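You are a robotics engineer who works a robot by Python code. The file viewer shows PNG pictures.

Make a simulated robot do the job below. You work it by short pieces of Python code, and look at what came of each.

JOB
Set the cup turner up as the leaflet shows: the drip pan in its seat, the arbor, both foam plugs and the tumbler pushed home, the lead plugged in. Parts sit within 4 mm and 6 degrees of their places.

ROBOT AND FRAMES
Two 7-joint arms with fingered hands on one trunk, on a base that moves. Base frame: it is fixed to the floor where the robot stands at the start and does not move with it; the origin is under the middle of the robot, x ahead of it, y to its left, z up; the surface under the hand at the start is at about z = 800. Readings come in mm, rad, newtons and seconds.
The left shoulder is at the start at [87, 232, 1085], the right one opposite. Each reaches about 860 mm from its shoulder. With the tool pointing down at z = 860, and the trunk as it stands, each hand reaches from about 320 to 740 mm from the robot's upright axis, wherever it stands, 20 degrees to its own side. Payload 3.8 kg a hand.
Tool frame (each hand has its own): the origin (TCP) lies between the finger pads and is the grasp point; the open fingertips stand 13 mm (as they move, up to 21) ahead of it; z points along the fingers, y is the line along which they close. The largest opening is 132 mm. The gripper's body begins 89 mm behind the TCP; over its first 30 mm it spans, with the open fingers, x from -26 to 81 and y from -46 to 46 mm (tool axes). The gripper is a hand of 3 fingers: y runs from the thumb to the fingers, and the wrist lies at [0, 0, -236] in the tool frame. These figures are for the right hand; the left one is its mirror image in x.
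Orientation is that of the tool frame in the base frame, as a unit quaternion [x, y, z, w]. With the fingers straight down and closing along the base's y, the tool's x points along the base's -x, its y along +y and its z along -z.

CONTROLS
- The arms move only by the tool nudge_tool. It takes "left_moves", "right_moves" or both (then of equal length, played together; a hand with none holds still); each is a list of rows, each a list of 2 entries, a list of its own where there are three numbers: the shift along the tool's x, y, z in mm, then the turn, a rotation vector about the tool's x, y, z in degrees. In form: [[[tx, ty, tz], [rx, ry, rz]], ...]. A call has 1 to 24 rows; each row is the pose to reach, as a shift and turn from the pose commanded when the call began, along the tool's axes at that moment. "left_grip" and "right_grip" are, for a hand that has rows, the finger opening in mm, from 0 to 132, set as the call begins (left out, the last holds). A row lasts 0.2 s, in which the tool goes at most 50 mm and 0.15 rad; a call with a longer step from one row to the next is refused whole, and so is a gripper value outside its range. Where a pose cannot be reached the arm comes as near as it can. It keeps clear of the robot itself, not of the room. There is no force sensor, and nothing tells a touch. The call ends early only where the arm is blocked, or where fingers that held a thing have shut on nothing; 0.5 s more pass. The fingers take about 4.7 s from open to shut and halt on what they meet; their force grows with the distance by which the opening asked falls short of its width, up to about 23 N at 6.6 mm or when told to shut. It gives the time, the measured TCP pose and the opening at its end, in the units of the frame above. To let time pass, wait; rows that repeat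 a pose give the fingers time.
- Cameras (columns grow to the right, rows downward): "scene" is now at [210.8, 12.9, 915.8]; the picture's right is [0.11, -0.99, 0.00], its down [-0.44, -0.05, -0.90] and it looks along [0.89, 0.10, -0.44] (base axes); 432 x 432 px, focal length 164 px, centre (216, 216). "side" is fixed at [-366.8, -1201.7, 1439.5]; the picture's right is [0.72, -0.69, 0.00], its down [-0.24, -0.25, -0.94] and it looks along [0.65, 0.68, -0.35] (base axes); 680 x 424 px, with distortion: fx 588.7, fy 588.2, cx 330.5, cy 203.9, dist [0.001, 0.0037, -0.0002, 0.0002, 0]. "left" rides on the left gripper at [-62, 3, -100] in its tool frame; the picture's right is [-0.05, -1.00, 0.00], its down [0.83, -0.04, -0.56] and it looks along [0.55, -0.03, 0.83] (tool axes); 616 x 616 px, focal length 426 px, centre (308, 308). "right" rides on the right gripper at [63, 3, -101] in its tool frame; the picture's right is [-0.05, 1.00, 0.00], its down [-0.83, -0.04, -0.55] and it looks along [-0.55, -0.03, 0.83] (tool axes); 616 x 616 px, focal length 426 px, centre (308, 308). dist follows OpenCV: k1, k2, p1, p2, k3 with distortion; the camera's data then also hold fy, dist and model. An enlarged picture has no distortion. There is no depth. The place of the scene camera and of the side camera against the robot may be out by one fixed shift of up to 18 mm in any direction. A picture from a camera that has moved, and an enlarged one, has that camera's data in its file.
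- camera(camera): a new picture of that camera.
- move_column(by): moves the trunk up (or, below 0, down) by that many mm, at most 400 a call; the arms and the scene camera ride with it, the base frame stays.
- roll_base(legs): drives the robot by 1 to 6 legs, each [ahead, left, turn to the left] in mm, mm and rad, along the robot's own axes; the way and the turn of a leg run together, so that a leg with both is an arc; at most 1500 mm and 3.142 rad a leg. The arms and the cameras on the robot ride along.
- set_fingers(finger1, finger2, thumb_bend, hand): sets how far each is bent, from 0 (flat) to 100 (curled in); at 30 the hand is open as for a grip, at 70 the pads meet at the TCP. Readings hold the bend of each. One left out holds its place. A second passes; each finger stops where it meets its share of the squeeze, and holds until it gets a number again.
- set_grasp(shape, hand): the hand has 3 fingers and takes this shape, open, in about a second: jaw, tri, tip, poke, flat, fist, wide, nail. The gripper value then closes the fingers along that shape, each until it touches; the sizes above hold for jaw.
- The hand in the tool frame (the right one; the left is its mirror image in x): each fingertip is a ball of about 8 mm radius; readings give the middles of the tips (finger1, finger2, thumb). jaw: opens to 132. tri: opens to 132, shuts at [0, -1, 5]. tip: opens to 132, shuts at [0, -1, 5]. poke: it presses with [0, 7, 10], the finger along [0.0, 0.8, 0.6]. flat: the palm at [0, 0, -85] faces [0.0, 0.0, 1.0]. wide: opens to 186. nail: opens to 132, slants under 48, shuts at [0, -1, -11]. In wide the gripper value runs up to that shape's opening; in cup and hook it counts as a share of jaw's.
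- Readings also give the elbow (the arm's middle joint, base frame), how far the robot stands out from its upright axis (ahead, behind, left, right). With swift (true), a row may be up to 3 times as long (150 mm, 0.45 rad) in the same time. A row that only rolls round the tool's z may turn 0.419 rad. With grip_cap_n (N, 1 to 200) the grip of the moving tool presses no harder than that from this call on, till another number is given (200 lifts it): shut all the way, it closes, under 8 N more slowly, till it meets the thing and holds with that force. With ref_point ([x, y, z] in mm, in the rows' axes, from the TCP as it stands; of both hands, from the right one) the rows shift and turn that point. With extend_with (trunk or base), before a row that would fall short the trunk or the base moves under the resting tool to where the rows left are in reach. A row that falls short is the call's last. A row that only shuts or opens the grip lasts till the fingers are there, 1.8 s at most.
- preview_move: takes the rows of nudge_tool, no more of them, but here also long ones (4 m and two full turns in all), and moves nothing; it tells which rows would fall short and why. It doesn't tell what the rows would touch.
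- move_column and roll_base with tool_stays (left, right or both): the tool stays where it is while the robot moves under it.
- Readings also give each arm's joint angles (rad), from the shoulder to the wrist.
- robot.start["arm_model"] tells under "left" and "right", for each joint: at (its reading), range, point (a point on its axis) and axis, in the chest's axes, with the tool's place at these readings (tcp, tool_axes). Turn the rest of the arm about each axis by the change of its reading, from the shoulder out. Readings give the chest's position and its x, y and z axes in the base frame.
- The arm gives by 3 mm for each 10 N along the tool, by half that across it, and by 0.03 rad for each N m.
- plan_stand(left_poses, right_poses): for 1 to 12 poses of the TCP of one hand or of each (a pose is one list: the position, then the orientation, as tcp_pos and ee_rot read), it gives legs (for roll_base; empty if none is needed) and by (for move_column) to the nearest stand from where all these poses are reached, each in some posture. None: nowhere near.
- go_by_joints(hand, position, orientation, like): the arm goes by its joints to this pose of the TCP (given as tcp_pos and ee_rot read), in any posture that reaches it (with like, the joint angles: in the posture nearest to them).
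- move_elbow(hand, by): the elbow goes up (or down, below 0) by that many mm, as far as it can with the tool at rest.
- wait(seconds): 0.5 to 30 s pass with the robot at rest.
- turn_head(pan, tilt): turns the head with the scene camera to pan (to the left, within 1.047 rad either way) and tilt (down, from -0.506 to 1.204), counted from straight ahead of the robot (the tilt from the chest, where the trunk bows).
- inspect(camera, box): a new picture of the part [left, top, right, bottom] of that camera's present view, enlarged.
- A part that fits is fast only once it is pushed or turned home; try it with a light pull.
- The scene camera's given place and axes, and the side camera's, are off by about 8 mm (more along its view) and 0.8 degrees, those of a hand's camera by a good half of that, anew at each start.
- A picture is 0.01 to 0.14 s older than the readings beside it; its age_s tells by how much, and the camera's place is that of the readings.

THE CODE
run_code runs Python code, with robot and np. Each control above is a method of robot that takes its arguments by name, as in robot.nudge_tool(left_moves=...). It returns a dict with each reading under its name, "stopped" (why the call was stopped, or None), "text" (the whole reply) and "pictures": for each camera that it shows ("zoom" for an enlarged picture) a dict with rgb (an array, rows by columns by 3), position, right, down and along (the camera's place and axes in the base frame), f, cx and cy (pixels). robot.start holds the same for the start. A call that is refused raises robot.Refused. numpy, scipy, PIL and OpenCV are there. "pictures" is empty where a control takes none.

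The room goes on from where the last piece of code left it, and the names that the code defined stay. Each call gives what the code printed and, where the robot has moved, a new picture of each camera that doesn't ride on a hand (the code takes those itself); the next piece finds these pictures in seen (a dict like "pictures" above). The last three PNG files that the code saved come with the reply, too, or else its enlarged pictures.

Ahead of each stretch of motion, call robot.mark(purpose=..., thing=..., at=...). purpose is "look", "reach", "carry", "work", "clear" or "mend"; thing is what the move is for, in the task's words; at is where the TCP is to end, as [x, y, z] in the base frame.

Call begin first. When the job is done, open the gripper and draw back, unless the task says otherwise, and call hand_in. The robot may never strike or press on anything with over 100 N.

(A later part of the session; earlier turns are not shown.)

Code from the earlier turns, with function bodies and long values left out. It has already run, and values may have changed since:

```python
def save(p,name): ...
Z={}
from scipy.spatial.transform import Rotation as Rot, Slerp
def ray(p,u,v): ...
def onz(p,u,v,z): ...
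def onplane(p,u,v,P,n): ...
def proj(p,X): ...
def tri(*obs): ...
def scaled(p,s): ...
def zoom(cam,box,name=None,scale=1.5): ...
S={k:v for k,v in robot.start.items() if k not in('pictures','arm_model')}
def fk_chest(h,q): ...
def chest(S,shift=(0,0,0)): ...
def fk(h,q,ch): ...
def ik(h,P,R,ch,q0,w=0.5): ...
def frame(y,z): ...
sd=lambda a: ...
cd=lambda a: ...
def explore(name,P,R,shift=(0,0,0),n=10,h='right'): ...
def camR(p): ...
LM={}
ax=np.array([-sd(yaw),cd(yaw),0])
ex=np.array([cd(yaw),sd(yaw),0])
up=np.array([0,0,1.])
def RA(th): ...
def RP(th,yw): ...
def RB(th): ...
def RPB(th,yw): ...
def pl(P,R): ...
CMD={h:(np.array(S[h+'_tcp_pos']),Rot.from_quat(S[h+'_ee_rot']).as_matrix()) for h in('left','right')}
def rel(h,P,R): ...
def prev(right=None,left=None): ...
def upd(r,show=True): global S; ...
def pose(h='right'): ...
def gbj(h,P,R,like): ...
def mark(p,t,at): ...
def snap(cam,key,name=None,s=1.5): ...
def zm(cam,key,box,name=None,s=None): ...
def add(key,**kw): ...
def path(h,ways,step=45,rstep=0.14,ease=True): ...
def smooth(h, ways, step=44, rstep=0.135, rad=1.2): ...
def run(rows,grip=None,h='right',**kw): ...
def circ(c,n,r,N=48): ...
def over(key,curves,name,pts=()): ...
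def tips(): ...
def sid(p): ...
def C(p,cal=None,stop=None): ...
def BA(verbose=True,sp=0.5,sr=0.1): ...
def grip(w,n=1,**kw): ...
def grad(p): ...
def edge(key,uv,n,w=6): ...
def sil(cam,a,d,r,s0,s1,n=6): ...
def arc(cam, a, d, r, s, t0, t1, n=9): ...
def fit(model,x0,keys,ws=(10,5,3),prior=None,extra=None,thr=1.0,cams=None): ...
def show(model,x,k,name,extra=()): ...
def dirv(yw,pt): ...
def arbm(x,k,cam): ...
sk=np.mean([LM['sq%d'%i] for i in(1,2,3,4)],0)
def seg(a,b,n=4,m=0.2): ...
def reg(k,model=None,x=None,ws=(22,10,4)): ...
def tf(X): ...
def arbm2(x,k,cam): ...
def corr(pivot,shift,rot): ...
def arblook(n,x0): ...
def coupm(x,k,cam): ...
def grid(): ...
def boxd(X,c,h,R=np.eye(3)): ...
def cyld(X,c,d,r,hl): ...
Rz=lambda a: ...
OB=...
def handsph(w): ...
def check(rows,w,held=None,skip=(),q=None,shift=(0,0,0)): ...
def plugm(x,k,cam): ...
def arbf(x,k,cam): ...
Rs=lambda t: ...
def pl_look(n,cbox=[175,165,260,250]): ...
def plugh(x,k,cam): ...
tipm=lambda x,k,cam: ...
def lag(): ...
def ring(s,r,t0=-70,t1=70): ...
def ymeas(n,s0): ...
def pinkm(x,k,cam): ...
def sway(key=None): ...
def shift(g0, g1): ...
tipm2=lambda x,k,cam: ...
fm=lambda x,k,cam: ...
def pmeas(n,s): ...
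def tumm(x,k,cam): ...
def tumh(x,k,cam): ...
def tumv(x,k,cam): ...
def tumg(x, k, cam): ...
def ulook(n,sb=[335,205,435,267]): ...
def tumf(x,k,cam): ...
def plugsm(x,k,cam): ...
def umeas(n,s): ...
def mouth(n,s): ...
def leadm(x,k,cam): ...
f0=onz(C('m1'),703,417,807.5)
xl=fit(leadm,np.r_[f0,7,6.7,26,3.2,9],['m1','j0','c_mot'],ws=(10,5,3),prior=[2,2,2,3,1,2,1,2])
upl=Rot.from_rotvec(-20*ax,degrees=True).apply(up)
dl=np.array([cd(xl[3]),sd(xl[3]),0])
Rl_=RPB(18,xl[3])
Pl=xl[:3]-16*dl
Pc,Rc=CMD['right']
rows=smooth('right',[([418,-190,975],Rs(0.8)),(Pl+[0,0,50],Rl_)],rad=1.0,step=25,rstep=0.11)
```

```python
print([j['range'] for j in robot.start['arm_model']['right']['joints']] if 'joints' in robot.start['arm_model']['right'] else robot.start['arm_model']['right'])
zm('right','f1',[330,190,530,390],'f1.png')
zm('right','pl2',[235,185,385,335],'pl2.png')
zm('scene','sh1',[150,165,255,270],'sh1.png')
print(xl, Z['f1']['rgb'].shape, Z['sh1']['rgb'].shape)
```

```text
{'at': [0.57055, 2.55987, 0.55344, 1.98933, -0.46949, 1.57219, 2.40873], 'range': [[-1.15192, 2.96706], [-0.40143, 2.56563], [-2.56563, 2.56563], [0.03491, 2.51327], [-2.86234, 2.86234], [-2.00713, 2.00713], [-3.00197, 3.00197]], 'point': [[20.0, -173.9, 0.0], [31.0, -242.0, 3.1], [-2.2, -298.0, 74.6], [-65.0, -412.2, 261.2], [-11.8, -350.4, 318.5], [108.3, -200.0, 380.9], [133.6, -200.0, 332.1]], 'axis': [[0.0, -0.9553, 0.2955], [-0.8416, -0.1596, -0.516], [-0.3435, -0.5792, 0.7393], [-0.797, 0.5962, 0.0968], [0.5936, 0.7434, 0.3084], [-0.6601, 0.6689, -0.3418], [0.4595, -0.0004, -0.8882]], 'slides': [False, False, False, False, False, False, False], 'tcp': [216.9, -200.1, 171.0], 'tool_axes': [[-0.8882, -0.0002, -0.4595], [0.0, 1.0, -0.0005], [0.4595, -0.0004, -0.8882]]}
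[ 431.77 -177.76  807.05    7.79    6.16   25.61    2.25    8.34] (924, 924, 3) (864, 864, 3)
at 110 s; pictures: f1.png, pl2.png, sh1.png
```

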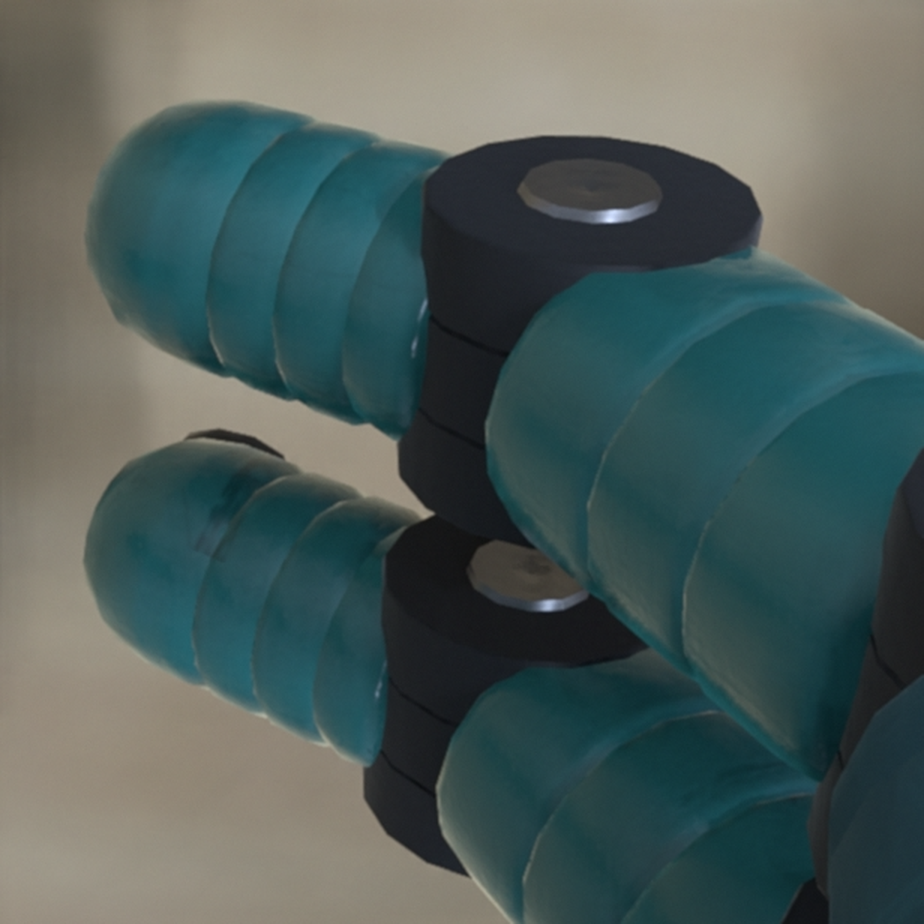

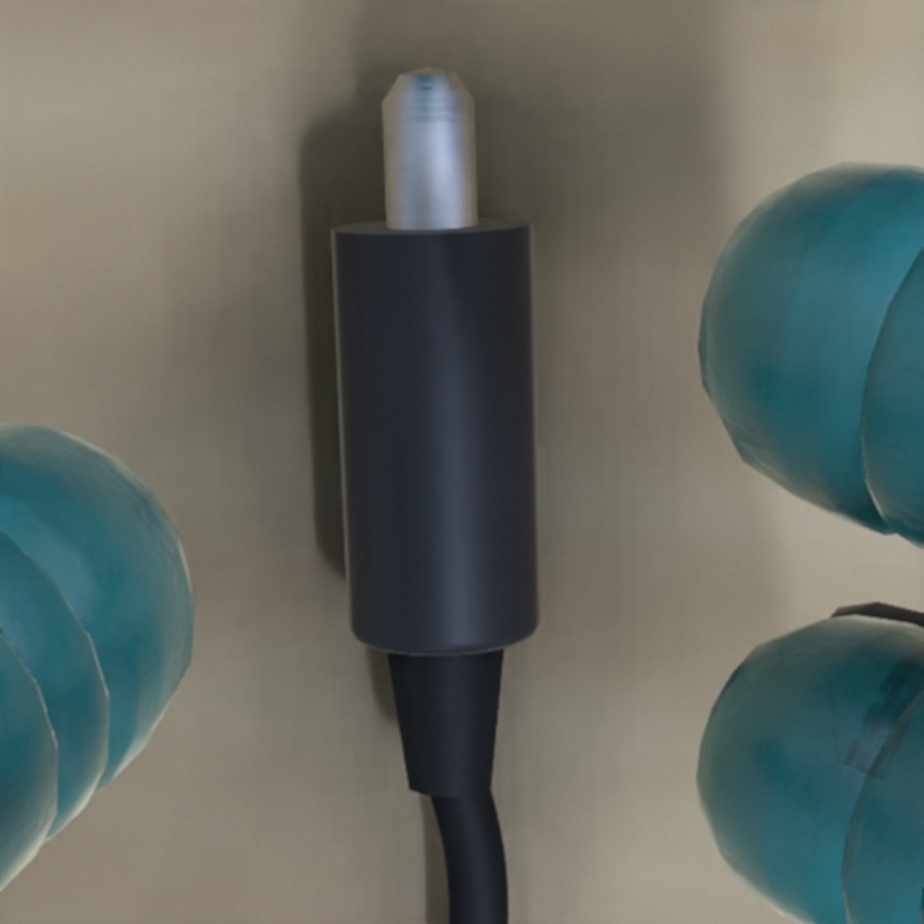

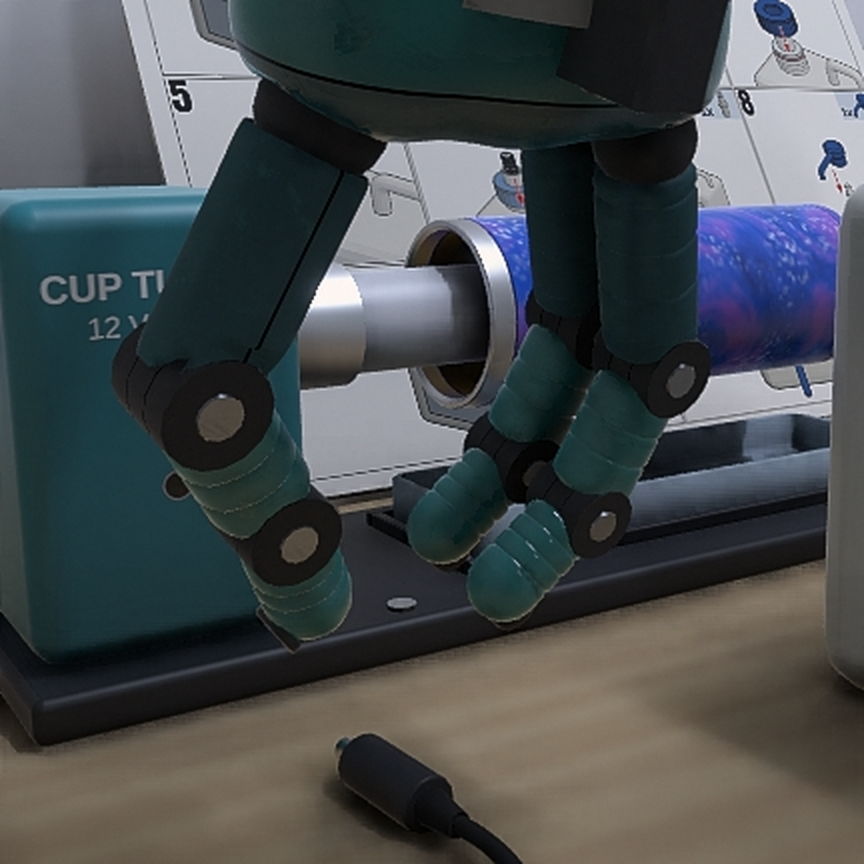

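```python
def CT(k):
    p=C(k); P,R=Z[k]['tcp']; q=dict(p); q['position']=R.T@(p['position']-P)
    for n in ['right','down','along']: q[n]=R.T@p[n]
    q['_R']=R.T@p['_R']; return q
a=CT('f1'); b=dict(a); b['position']=a['position']+[23.5,0,0]
X,e=tri((a,590,186),(b,535,570)); print('distal cap',X,e)
def onx(p,u,v,x):
    o,d=ray(p,u,v); return o+d*(x-o[0])/d[0]
for u,v in [(424,195),(761,212),(565,135)]: Y=onx(a,u,v,X[0]-0.8); print(Y,np.linalg.norm((Y-X)[1:]))
T=np.array(S['right_fingertips'])
def dist(p,u,v,X):
    o,d=ray(p,u,v); return np.linalg.norm(np.cross(X-o,d))
print('f1 r',[round(dist(a,u,v,T[0]),1) for u,v in [(86,235),(130,135),(210,100),(120,320),(190,365)]])
print('f2 r',[round(dist(a,u,v,T[1]),1) for u,v in [(85,555),(125,465),(195,440),(110,625),(165,672)]])
c=CT('pl2'); print('th r',[round(dist(c,u,v,T[2]),1) for u,v in [(20,425),(140,490),(192,620),(150,740)]])
d=CT('r_l1')
for x in (22,23,24,25): print('mid cap',onx(d,876,455,x))
# plug outline on the table
p=C('pl2'); 
for n,(u,v) in dict(tip=(428,70),fl=(332,230),fr=(531,222),rl=(352,641),rr=(539,634),bl=(388,652),br=(503,650),el=(409,789),er=(492,787),pl=(385,200),pr=(477,200)).items():
    Y=onz(p,u,v,807.1); print(n,Y,np.round([(Y-xl[:3])@dl,(Y-xl[:3])@np.cross(up,dl)],1))
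q0=np.array(S['right_joint angles'])
for nm,P,R in [('pick',xl[:3]-19*dl+[0,0,8],RP(3,14.4)),('jack',LM['jack']-19*ex+[0,0,8],RP(3,8.2))]:
    for j7 in (2.8,-2.8):
        q=q0.copy(); q[6]=j7; q,e=ik('right',P,R,chest(S),q); print(nm,q,e,fk('right',q,chest(S))[2][3])
```

```text
distal cap [18.32 33.81 -9.35] [0.1, 0.1]
[17.52 25.86 -7.66] 8.123212200133798
[ 17.52  41.56 -11.63] 8.077079895575901
[17.52 34.94 -0.84] 8.590023391794611
f1 r [np.float64(10.5), np.float64(8.9), np.float64(6.8), np.float64(10.7), np.float64(10.2)]
f2 r [np.float64(10.6), np.float64(9.1), np.float64(7.0), np.float64(10.6), np.float64(10.4)]
th r [np.float64(7.4), np.float64(6.1), np.float64(6.9), np.float64(8.7)]
mid cap [ 22.    41.84 -46.59]
mid cap [ 23.    40.78 -48.02]
mid cap [ 24.    39.73 -49.46]
mid cap [ 25.    38.67 -50.9 ]
tip [ 439.78 -175.12  807.1 ] [8.3 1.5]
fl [ 429.75 -169.94  807.1 ] [-0.9  8. ]
fr [ 431.24 -182.16  807.1 ] [-1.1 -4.3]
rl [ 403.81 -173.01  807.1 ] [-27.1   8.5]
rr [ 405.3  -184.99  807.1 ] [-27.2  -3.6]
bl [ 403.28 -175.38  807.1 ] [-27.9   6.2]
br [ 404.04 -182.77  807.1 ] [-28.1  -1.2]
el [ 394.18 -177.44  807.1 ] [-37.2   5.4]
er [ 394.79 -182.85  807.1 ] [-37.3  -0. ]
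pl [ 431.83 -173.08  807.1 ] [0.7 4.6]
pr [ 432.29 -178.73  807.1 ] [ 0.4 -1. ]
pick [ 1.71  1.29 -1.22  2.26 -1.64  1.46  2.7 ] 0.0005098115297545242 [ 313.24 -467.9  1078.74]
pick [ 2.75  0.91 -2.57  2.41 -1.86  0.58 -3.  ] 53.83940503310761 [ 327.87 -321.27 1281.15]
jack [ 1.83  1.18 -1.17  1.99 -1.55  1.57  2.66] 0.0010756118956083403 [ 342.5  -434.79 1090.92]
jack [ 2.84  0.86 -2.57  2.28 -1.71  0.55 -3.  ] 87.76741062179167 [ 315.12 -303.4  1303.05]
at 110 s; pictures: none, as the robot has not moved
```

```python
PSI=6.6; Rg=RP(3,7.0+PSI)
nl=np.cross(up,dl)
Pg=xl[:3]-19.2*dl-0.55*nl; Pg[2]=815.7
P0,R0=CMD['right']
# first right the hand (shortest turn of z), then pure rolls while sinking
v=np.cross(R0[:,2],Rg[:,2]); ang=np.arcsin(np.linalg.norm(v)); v/=np.linalg.norm(v)
R1=Rot.from_rotvec(v*ang).as_matrix()@R0
roll=Rot.from_matrix(R1.T@Rg).as_rotvec(); print(ang,roll)
Ph=Pg+[0,0,20]
rows=[(P0+(Ph-P0)*k/10,Rot.from_rotvec(v*ang*k/2).as_matrix()@R0) for k in (1,2)]
fr=np.cumsum([.36,.41,.41,.41,.41,.41,.38,.26]); fr/=fr[-1]
rows+=[(P0+(Ph-P0)*(i+3)/10,R1@Rot.from_rotvec(roll*f).as_matrix()) for i,f in enumerate(fr)]
print(np.diff(np.r_[0,fr])*roll[2])
check(rows,23); prev(rows)
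```

```text
0.26212009313683976 [0.   0.   3.04]
[0.36 0.41 0.41 0.41 0.41 0.41 0.38 0.26]
{'table': (19, 9, 0), 'motor': (25, 5, 10), 'jug': (34, 5, 15), 'jugtop': (36, 6, 15)} q [ 1.75  1.31 -1.2   2.27 -1.59  1.48  2.7 ]
every row is in reach
right fingertips at the last pose, as now bent (base frame): [[397.0, -164.0, 830.0], [420.0, -160.0, 831.0], [418.0, -201.0, 831.0]]
at 110 s; pictures: scene, side
```

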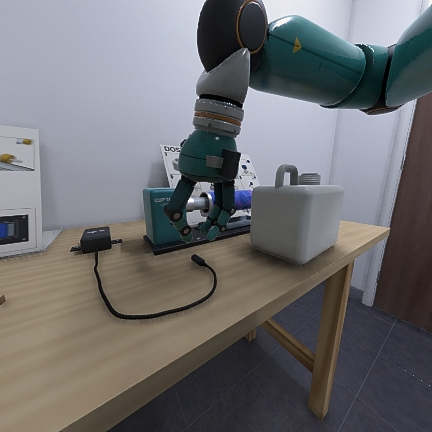

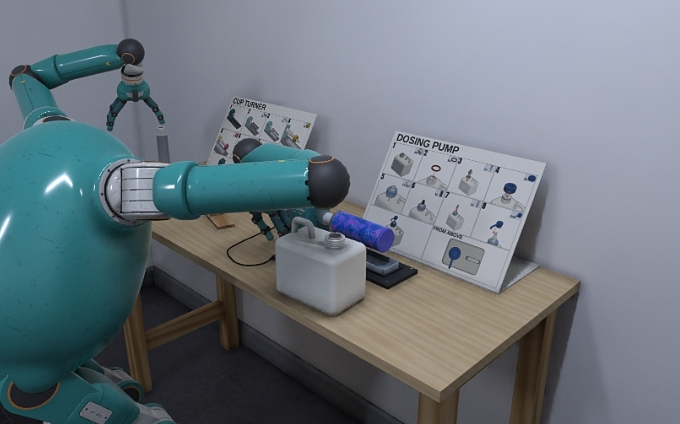

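```python
mark('reach','lead',Pg)
r=run(rows)
print(S['right_joint angles'],S['right_elbow'],lag())
snap('right','h1','h1.png')
u,v=proj(C('h1'),xl[:3]-16*dl)/1.5; print(u,v)
zm('right','h1z',[int(u-90),int(v-100),int(u+90),int(v+80)],'h1z.png')
zm('scene','sh2',[160,200,240,280],'sh2.png')
```

```text
Traceback (most recent call last):
  File "code94", line 2, in <module>
    r=run(rows)
  File "code23", line 32, in run
    r=robot.nudge_tool(**a,**kw); upd(r); CMD[h]=ch[-1]
Refused: row 3 steps farther than a row can; nothing moved
at 110 s; pictures: scene, side
```

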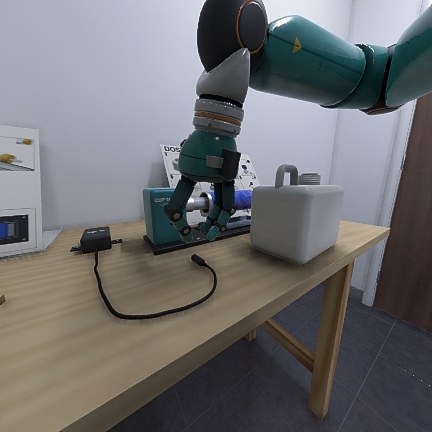

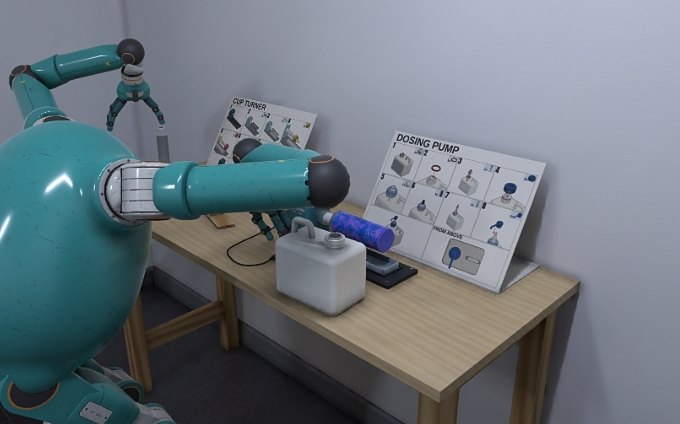

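```python
st=np.r_[.5,np.ones(20),.5]; fr=np.cumsum(st)/st.sum()
rows=[(P0+(Ph-P0)*f,Rot.from_rotvec(v*ang*f).as_matrix()@R0@Rot.from_rotvec(roll*f).as_matrix()) for f in fr]
print(max(Rot.from_matrix(a[1].T@b[1]).magnitude() for a,b in zip(rows,rows[1:])))
check(rows,23,held=np.array([[88,15,-95,2],[88,-15,-95,2]]))
mark('reach','lead',Pg)
r=run(rows)
print(S['right_joint angles'],S['right_elbow'],lag())
snap('right','h1','h1.png')
uu,vv=proj(C('h1'),xl[:3]-16*dl)/1.5; print(uu,vv)
zm('right','h1z',[int(uu-90),int(vv-100),int(uu+90),int(vv+80)],'h1z.png')
zm('scene','sh2',[160,200,240,280],'sh2.png')
```

```text
0.1453474192269452
{'table': (19, 21, 0), 'motor': (30, 11, 10), 'jug': (26, 12, 20), 'jugtop': (30, 10, 19)} q [ 1.68  1.29 -1.1   2.27 -1.6   1.54  2.7 ]
t 114.4 stopped None R [413.8, -179.7, 835.2] w 22.7 q [1.658, 1.279, -1.094, 2.262, -1.616, 1.541, 2.704] elb [314.5, -470.5, 1073.8] chest [41.6, 0.6, 1070.2] base [3.5, -5.1, 0.005]
  err [ 0.98  1.2  -0.5 ] [-0.11 -0.13 -0.05] tips [[11.7, 19.9, 4.9], [-11.8, 19.9, 5.3], [0.1, -20.9, 4.3]]
[1.658, 1.279, -1.094, 2.262, -1.616, 1.541, 2.704] [314.5, -470.5, 1073.8] [ 1.01  1.18 -0.5 ]
312.9779767915096 248.36404392872439
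at 114 s; pictures: scene, side, h1.png, h1z.png, sh2.png
```

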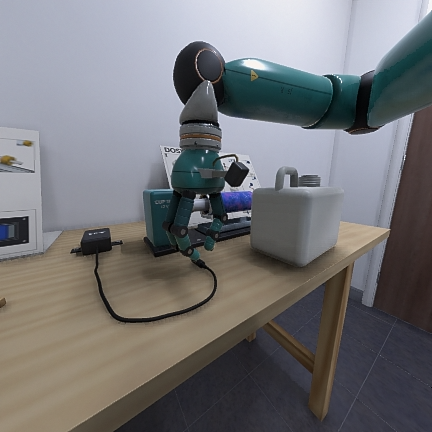

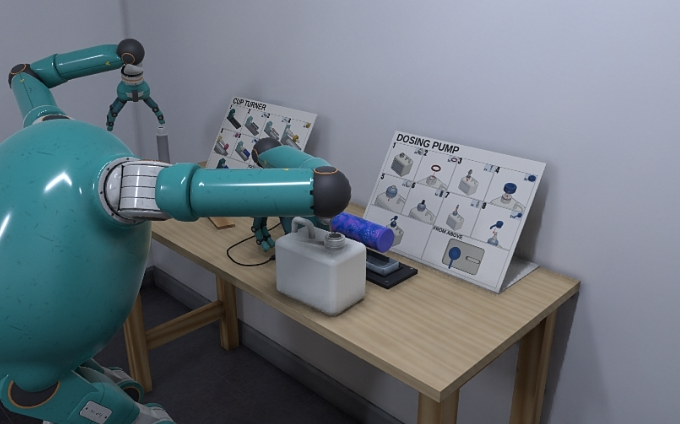

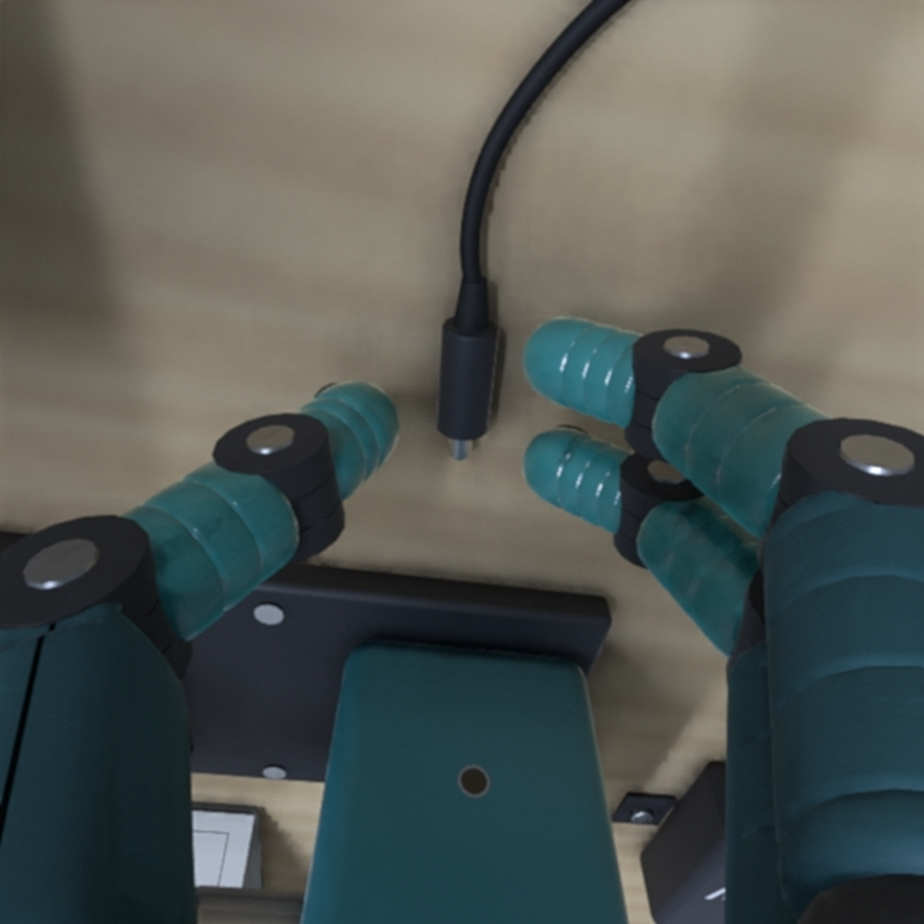

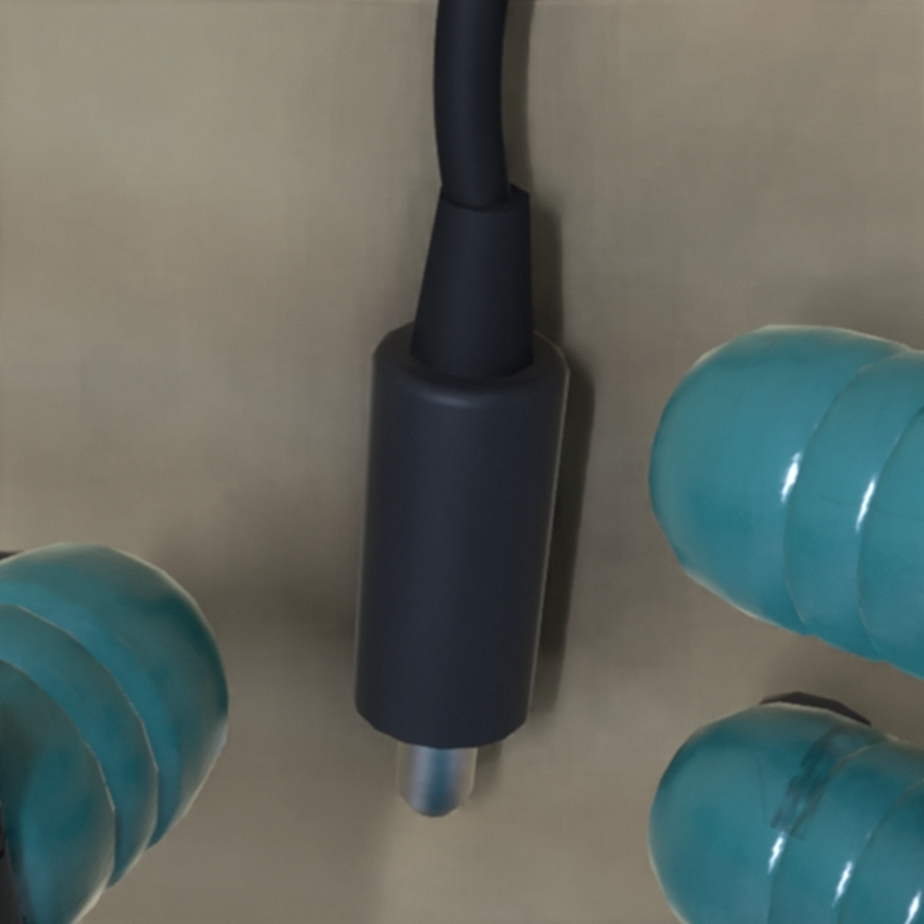

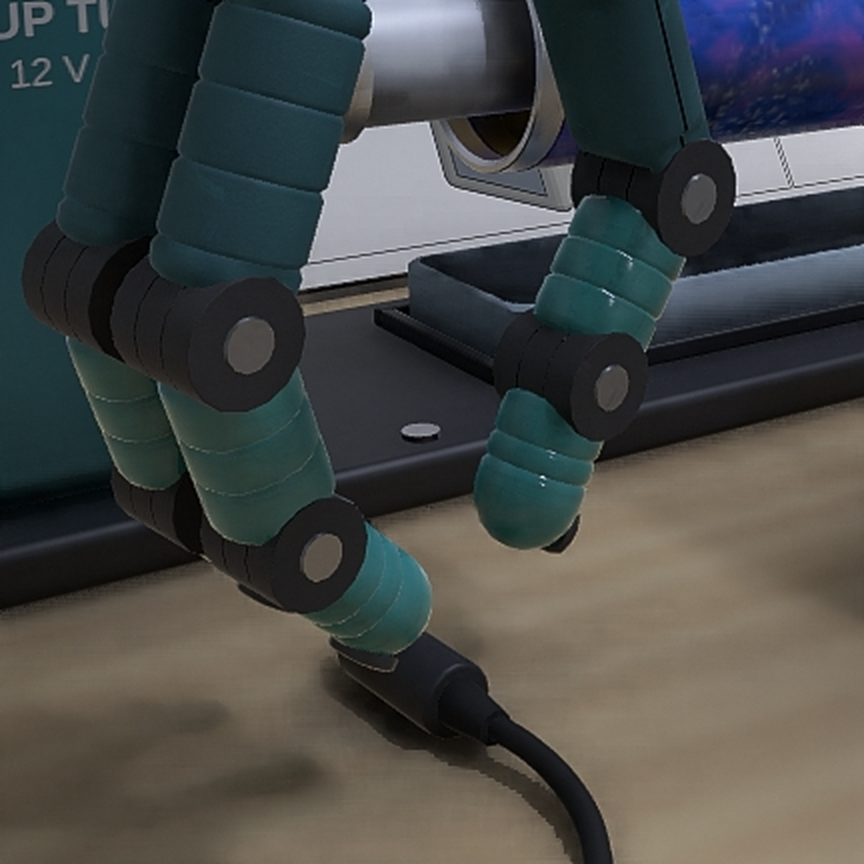

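```python
def ballsil(cam,c,r,d,a0=-80,a1=80,n=17):
    w=c-cam; D=np.linalg.norm(w); w=w/D; e1=d-(d@w)*w; e1/=np.linalg.norm(e1); e2=np.cross(w,e1)
    t=np.radians(np.linspace(a0,a1,n)); rr=r*np.sqrt(1-(r/D)**2)
    return c-w*r*r/D+rr*(np.outer(np.cos(t),e1)+np.outer(np.sin(t),e2))
T0=np.array(S['right_fingertips']); DD=np.array([[0,-.745,.667],[0,-.745,.667],[0,.745,.667]])
def ballm(x,k,cam):
    P,R=Z[k]['tcp']
    return [ballsil(cam,P+R@(T0[i]+x[:3]),x[3] if i<2 else x[4],R@DD[i]) for i in range(3)]
zm('right','h1b',[190,190,410,410]); zm('right','h1j',[266,470,366,570],'h1j.png')
xb=fit(ballm,[-1.5,-2,0,8.3,9],['h1b'],ws=(14,7,4)); 
over('h1b',ballm(xb,'h1b',C('h1b')['position']),'o1.png')
def plugm(x,k,cam):
    f=np.array(x[:3]); d=np.array([cd(x[3])*cd(x[4]),sd(x[3])*cd(x[4]),sd(x[4])]); r,L=x[5:7]
    o=sil(cam,f,d,r,-L+2,-1,8)+arc(cam,f,d,r,0,-65,65,9)+sil(cam,f,d,2.75,5.5,7.5,3)
    return o
xp=fit(plugm,np.r_[xl[:3],7,0,6.05,26],['h1z'],ws=(25,10,4),prior=[30,30,.05,30,.05,3,.01])
def plugd(x,cam):
    f=np.array(x[:3]); d=np.array([cd(x[3])*cd(x[4]),sd(x[3])*cd(x[4]),sd(x[4])]); r,L=x[5:7]
    return plugm(x,None,cam)+arc(cam,f,d,r,-L,-180,180,37)+arc(cam,f,d,3.75,-L,-180,180,37)+arc(cam,f,d,2.7,-L-10,-180,180,37)+arc(cam,f,d,1.5,10,-180,180,37)
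over('h1z',plugd(xp,C('h1z')['position']),'o2.png')
```

```text
fit [ 0.12 -2.52  0.98  7.79  8.76] {'h1b': 0.08}
fit [ 430.38 -178.91  807.05    6.08   -0.      6.11   26.  ] {'h1z': 0.05}
at 114 s; pictures: h1j.png, o1.png, o2.png
```

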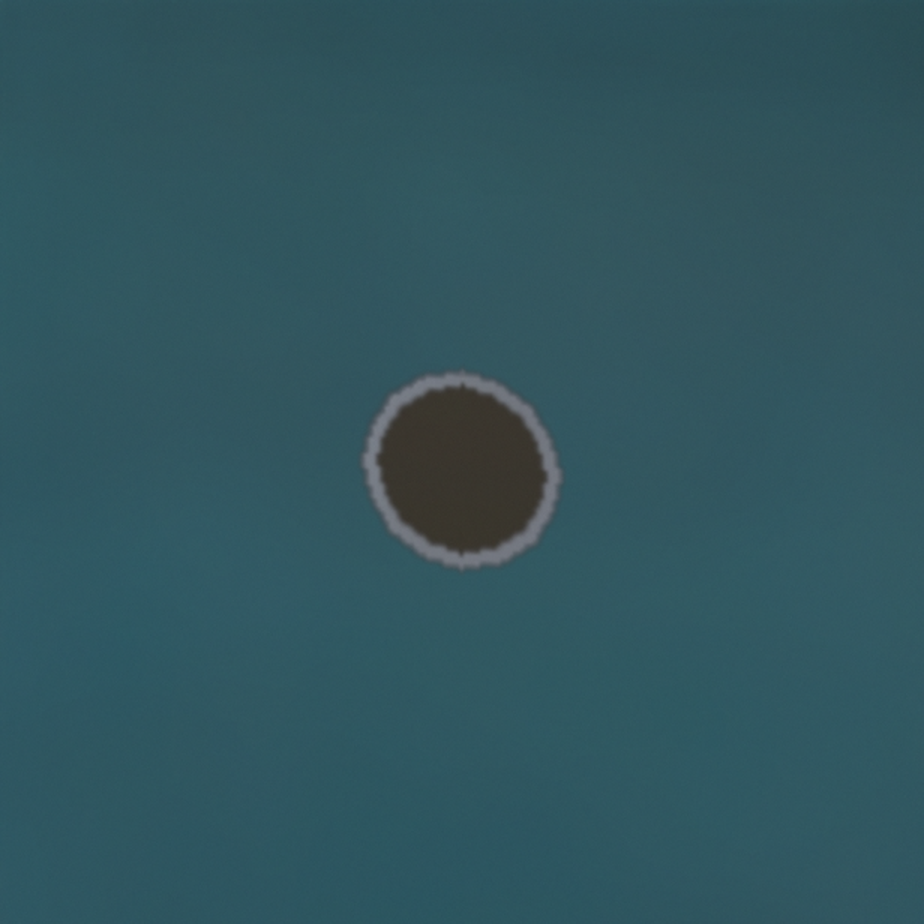

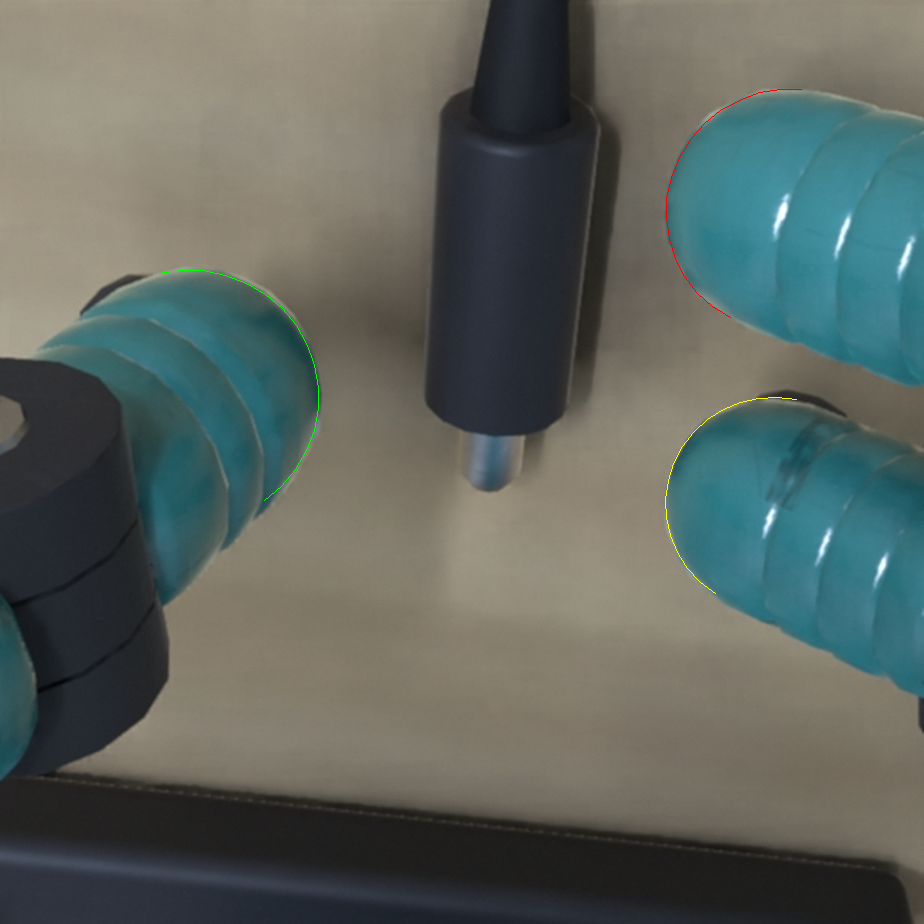

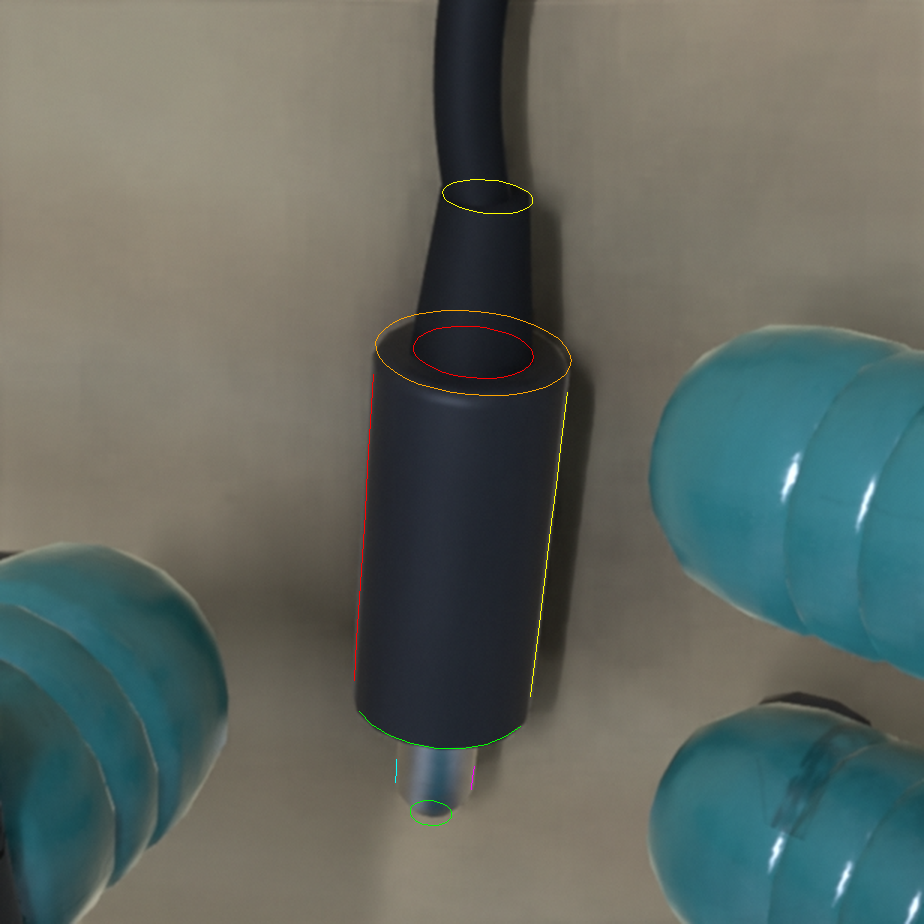

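```python
def pframe(x):
    d=np.array([cd(x[3])*cd(x[4]),sd(x[3])*cd(x[4]),sd(x[4])]); n=np.cross(up,d); n/=np.linalg.norm(n); return np.stack([d,n,np.cross(d,n)])
P,R=pose(); Tw=(T0+xb[:3])@R.T+P
print('tips rel plug (hand cam)',(Tw-xp[:3])@pframe(xp).T)
def ballm_s(x,k,cam):
    P,R=Z[k]['tcp']
    return [ballsil(cam,P+R@T0[0]+x[:3],8,R@DD[0],-60,60),ballsil(cam,P+R@T0[2]+x[:3],8.9,R@DD[2],-50,50)]
xs=fit(ballm_s,[0,0,0],['sh2'],ws=(14,7,3),prior=[3,3,3])
def plugm_s(x,k,cam):
    f=np.array(x[:3]); d=pframe(xp)[0]
    return sil(cam,f,d,6.05,-24,-12,5)+arc(cam,f,d,5.7,-25.7,110,150,3)+arc(cam,f,d,5.7,-25.7,-150,-110,3)
xps=fit(plugm_s,xp[:3],['sh2'],ws=(10,5,3),prior=[3,3,.1])
cam=C('sh2')['position']
over('sh2',ballm_s(xs,'sh2',cam)+plugd(np.r_[xps,xp[3:]],cam),'o1.png')
Ts=T0@R.T+P+xs
# difference of the two cameras' relative vectors, across the scene camera's line of sight
dv=(Ts[0]-xps)-(Tw[0]-xp[:3]); w=Ts[0]-cam; w/=np.linalg.norm(w); h=xp[:3]-13*dl-C('h1z')['position']; h/=np.linalg.norm(h)
sol=np.linalg.lstsq(np.c_[w,h],dv,rcond=None)[0]; print('dv',dv,'along scene, along hand',sol,'res',dv-np.c_[w,h]@sol)
print('tips rel plug (both)',(Tw-xp[:3]+sol[1]*h)@pframe(xp).T)
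o,d=ray(C('h1j'),462,469.5); J=LM['jack']; print('jack miss',(o+d*((J-o)@d))-J,(J-o)@d)
o,d=ray(C('h1'),269,613); J=LM['screw1']; print('screw miss',(o+d*((J-o)@d))-J)
```

```text
tips rel plug (hand cam) [[-30.22  16.7   21.59]
 [ -6.93  19.76  22.46]
 [-13.46 -22.25  22.92]]
fit [ 0.56 -1.86  1.02] {'sh2': 0.1}
fit [ 431.21 -178.65  807.07] {'sh2': 0.15}
dv [-0.79  0.34  1.99] along scene, along hand [-0.21 -1.92] res [0.31 0.45 0.22]
tips rel plug (both) [[-31.16  16.62  23.27]
 [ -7.87  19.67  24.14]
 [-14.4  -22.33  24.59]]
jack miss [ 0.02 -0.75 -0.26] 175.4783282355378
screw miss [-0.82 -1.17 -0.76]
at 114 s; pictures: o1.png
```

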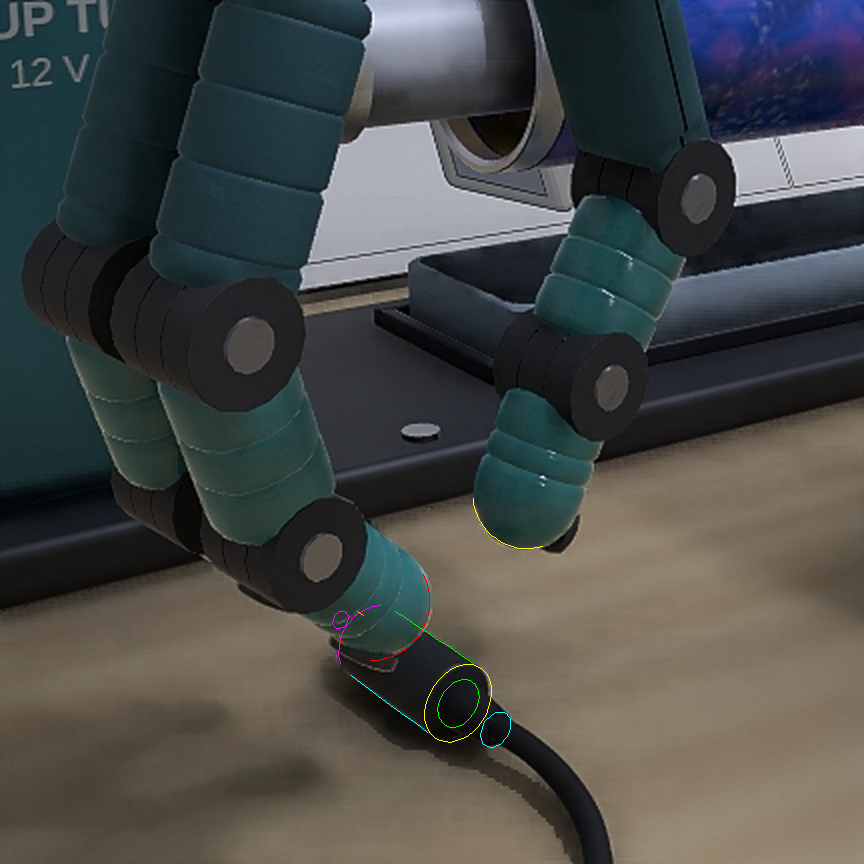

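```python
F=pframe(xp); Pc,Rc=CMD['right']; Pg=Pc+F.T@[-1.7,0.9,-20.0]
mark('reach','lead',Pg)
r=run([(Pc+(Pg-Pc)*[f2,f2,f],Rc) for f,f2 in ((.45,.7),(.82,1),(1,1))])
def relcheck(n):
    global xp2,xb2
    zm('right',n,[200,195,420,415]); zm('scene',n+'s',[170,225,230,285])
    T=np.array(S['right_fingertips']); P,R=pose()
    xp2=fit(plugm,xp,[n],ws=(25,10,4),prior=[30,30,.05,30,.05,3,.01])
    Tw=(T+xb[:3])@R.T+P
    print('tips rel plug (hand cam)',(Tw-xp2[:3])@pframe(xp2).T)
    cam=C(n)['position']; over(n,plugd(xp2,cam)+[ballsil(cam,Tw[i],[7.8,7.8,8.8][i],R@DD[i]) for i in range(3)],'o1.png')
    cam=C(n+'s')['position']; over(n+'s',plugd(np.r_[xps,xp[3:]],cam)[:2]+[ballsil(cam,P+R@T[i]+xs,[8,8,8.9][i],R@DD[i]) for i in (0,2)],'o2.png')
relcheck('h2')
```

```text
t 115.2 stopped None R [409.7, -180.4, 815.5] w 22.7 q [1.618, 1.269, -1.117, 2.269, -1.67, 1.517, 2.71] elb [315.0, -470.6, 1062.5] chest [41.7, 0.6, 1070.2] base [3.5, -5.1, 0.005]
  err [-1.33 -0.21 -0.2 ] [0.1  0.01 0.2 ] tips [[11.7, 19.9, 4.9], [-11.8, 19.9, 5.3], [0.1, -20.9, 4.3]]
fit [ 428.36 -179.38  807.05    6.29   -0.      6.11   26.  ] {'h2': 0.04}
tips rel plug (hand cam) [[-32.33  16.77   1.98]
 [ -9.04  19.84   2.82]
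 [-15.54 -22.17   3.12]]
at 115 s; pictures: scene, side, o1.png, o2.png
```

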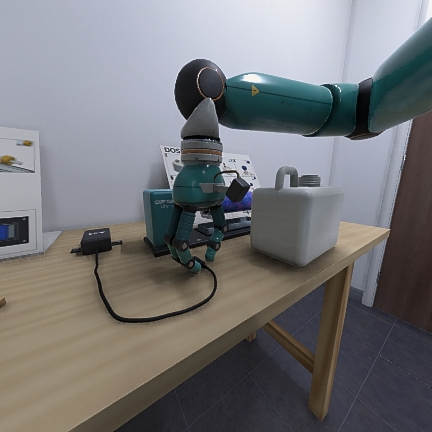

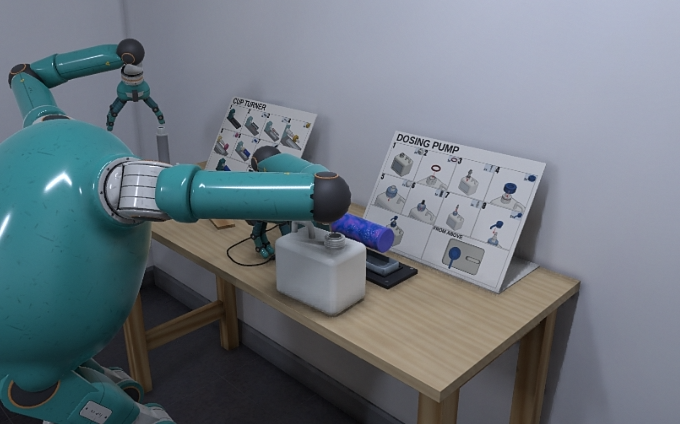

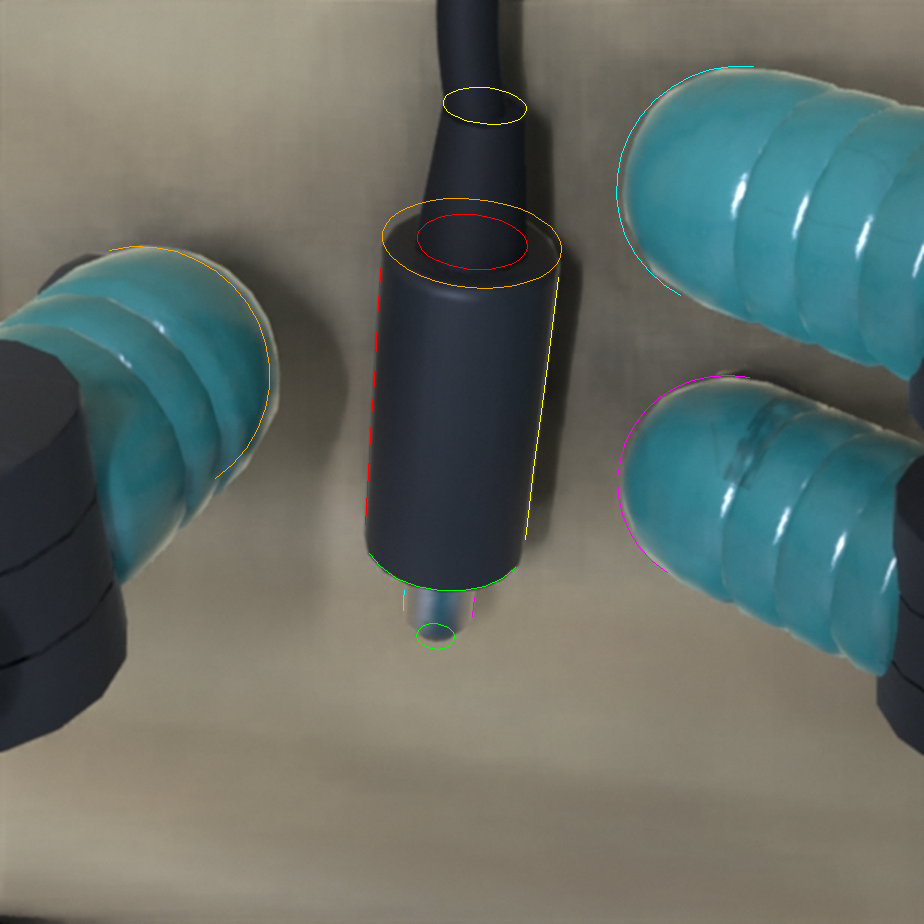

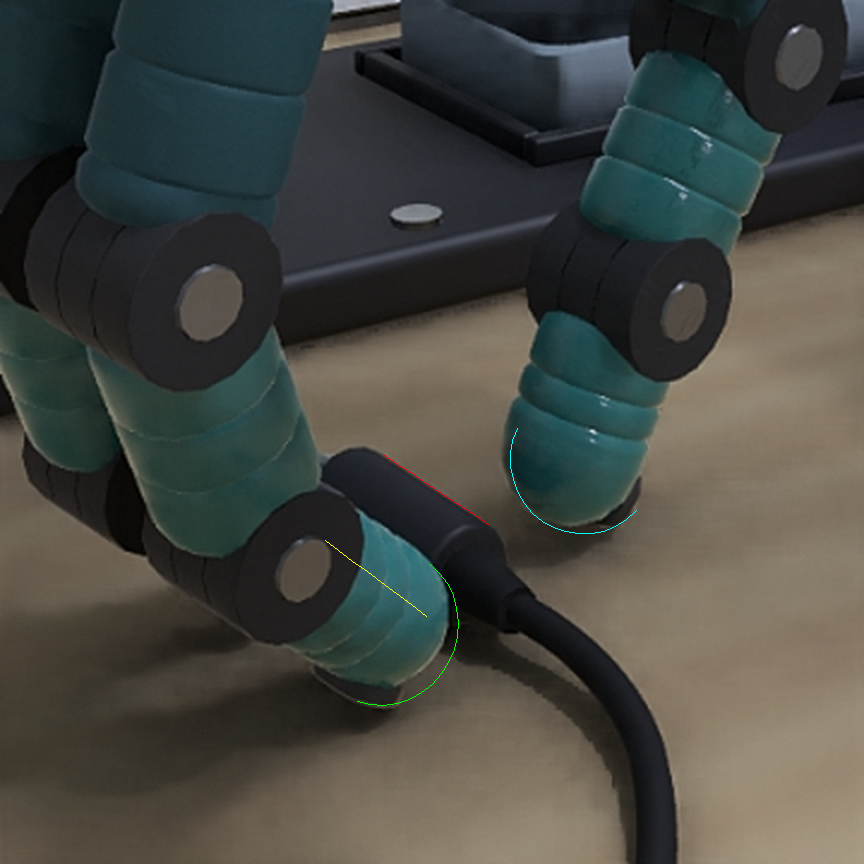

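```python
_p=C('h1b'); _P,_R=Z['h1b']['tcp']; TC_R=_p['_R'].T@_R; TC_P=_p['_R'].T@(_P+_R@xb[:3]-_p['position'])
def toolin(k):
    p=C(k); return p['position']+p['_R']@TC_P,p['_R']@TC_R
Pc,Rc=CMD['right']; Pg=Pc+F.T@[0.3,0.3,-0.8]
mark('reach','lead',Pg)
r=run([(Pg,Rc)]*6,grip=0,grip_cap_n=7)
print(S['right_bend'])
def relcheck(n,free=False,x0=None):
    global xp2
    zm('right',n,[200,195,420,415],'hz.png')
    T=np.array(S['right_fingertips']); P,R=toolin(n)
    xp2=fit(plugm,xp2 if x0 is None else x0,[n],ws=(25,10,4),prior=[30,30,.05,30,.05,3,.01])
    Tw=T@R.T+P
    print('tips rel plug (hand cam)',(Tw-xp2[:3])@pframe(xp2).T)
    cam=C(n)['position']; over(n,plugd(xp2,cam)+[ballsil(cam,Tw[i],[7.8,7.8,8.8][i],R@DD[i]) for i in range(3)],'o1.png')
relcheck('h3'); zm('scene','h3s',[170,225,230,285],'o2.png')
```

```text
t 117.4 stopped None R [410.9, -180.2, 815.6] w 5.3 q [1.618, 1.265, -1.117, 2.267, -1.672, 1.517, 2.71] elb [314.4, -469.6, 1062.2] chest [41.7, 0.6, 1070.2] base [3.5, -5.1, 0.005]
  err [-0.4  -0.34  0.7 ] [0.1  0.01 0.2 ] tips [[12.3, 12.0, 5.3], [-11.7, 11.8, 5.5], [-0.1, -9.8, 4.7]]
[68.0, 68.0, 69.0]
fit [ 430.06 -177.41  807.05    8.32   -0.      5.83   26.  ] {'h3': 0.16}
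tips rel plug (hand cam) [[-31.25   9.35   0.86]
 [ -7.36  11.39   1.9 ]
 [-16.92 -11.2    2.15]]
at 117 s; pictures: scene, side, hz.png, o1.png, o2.png
```

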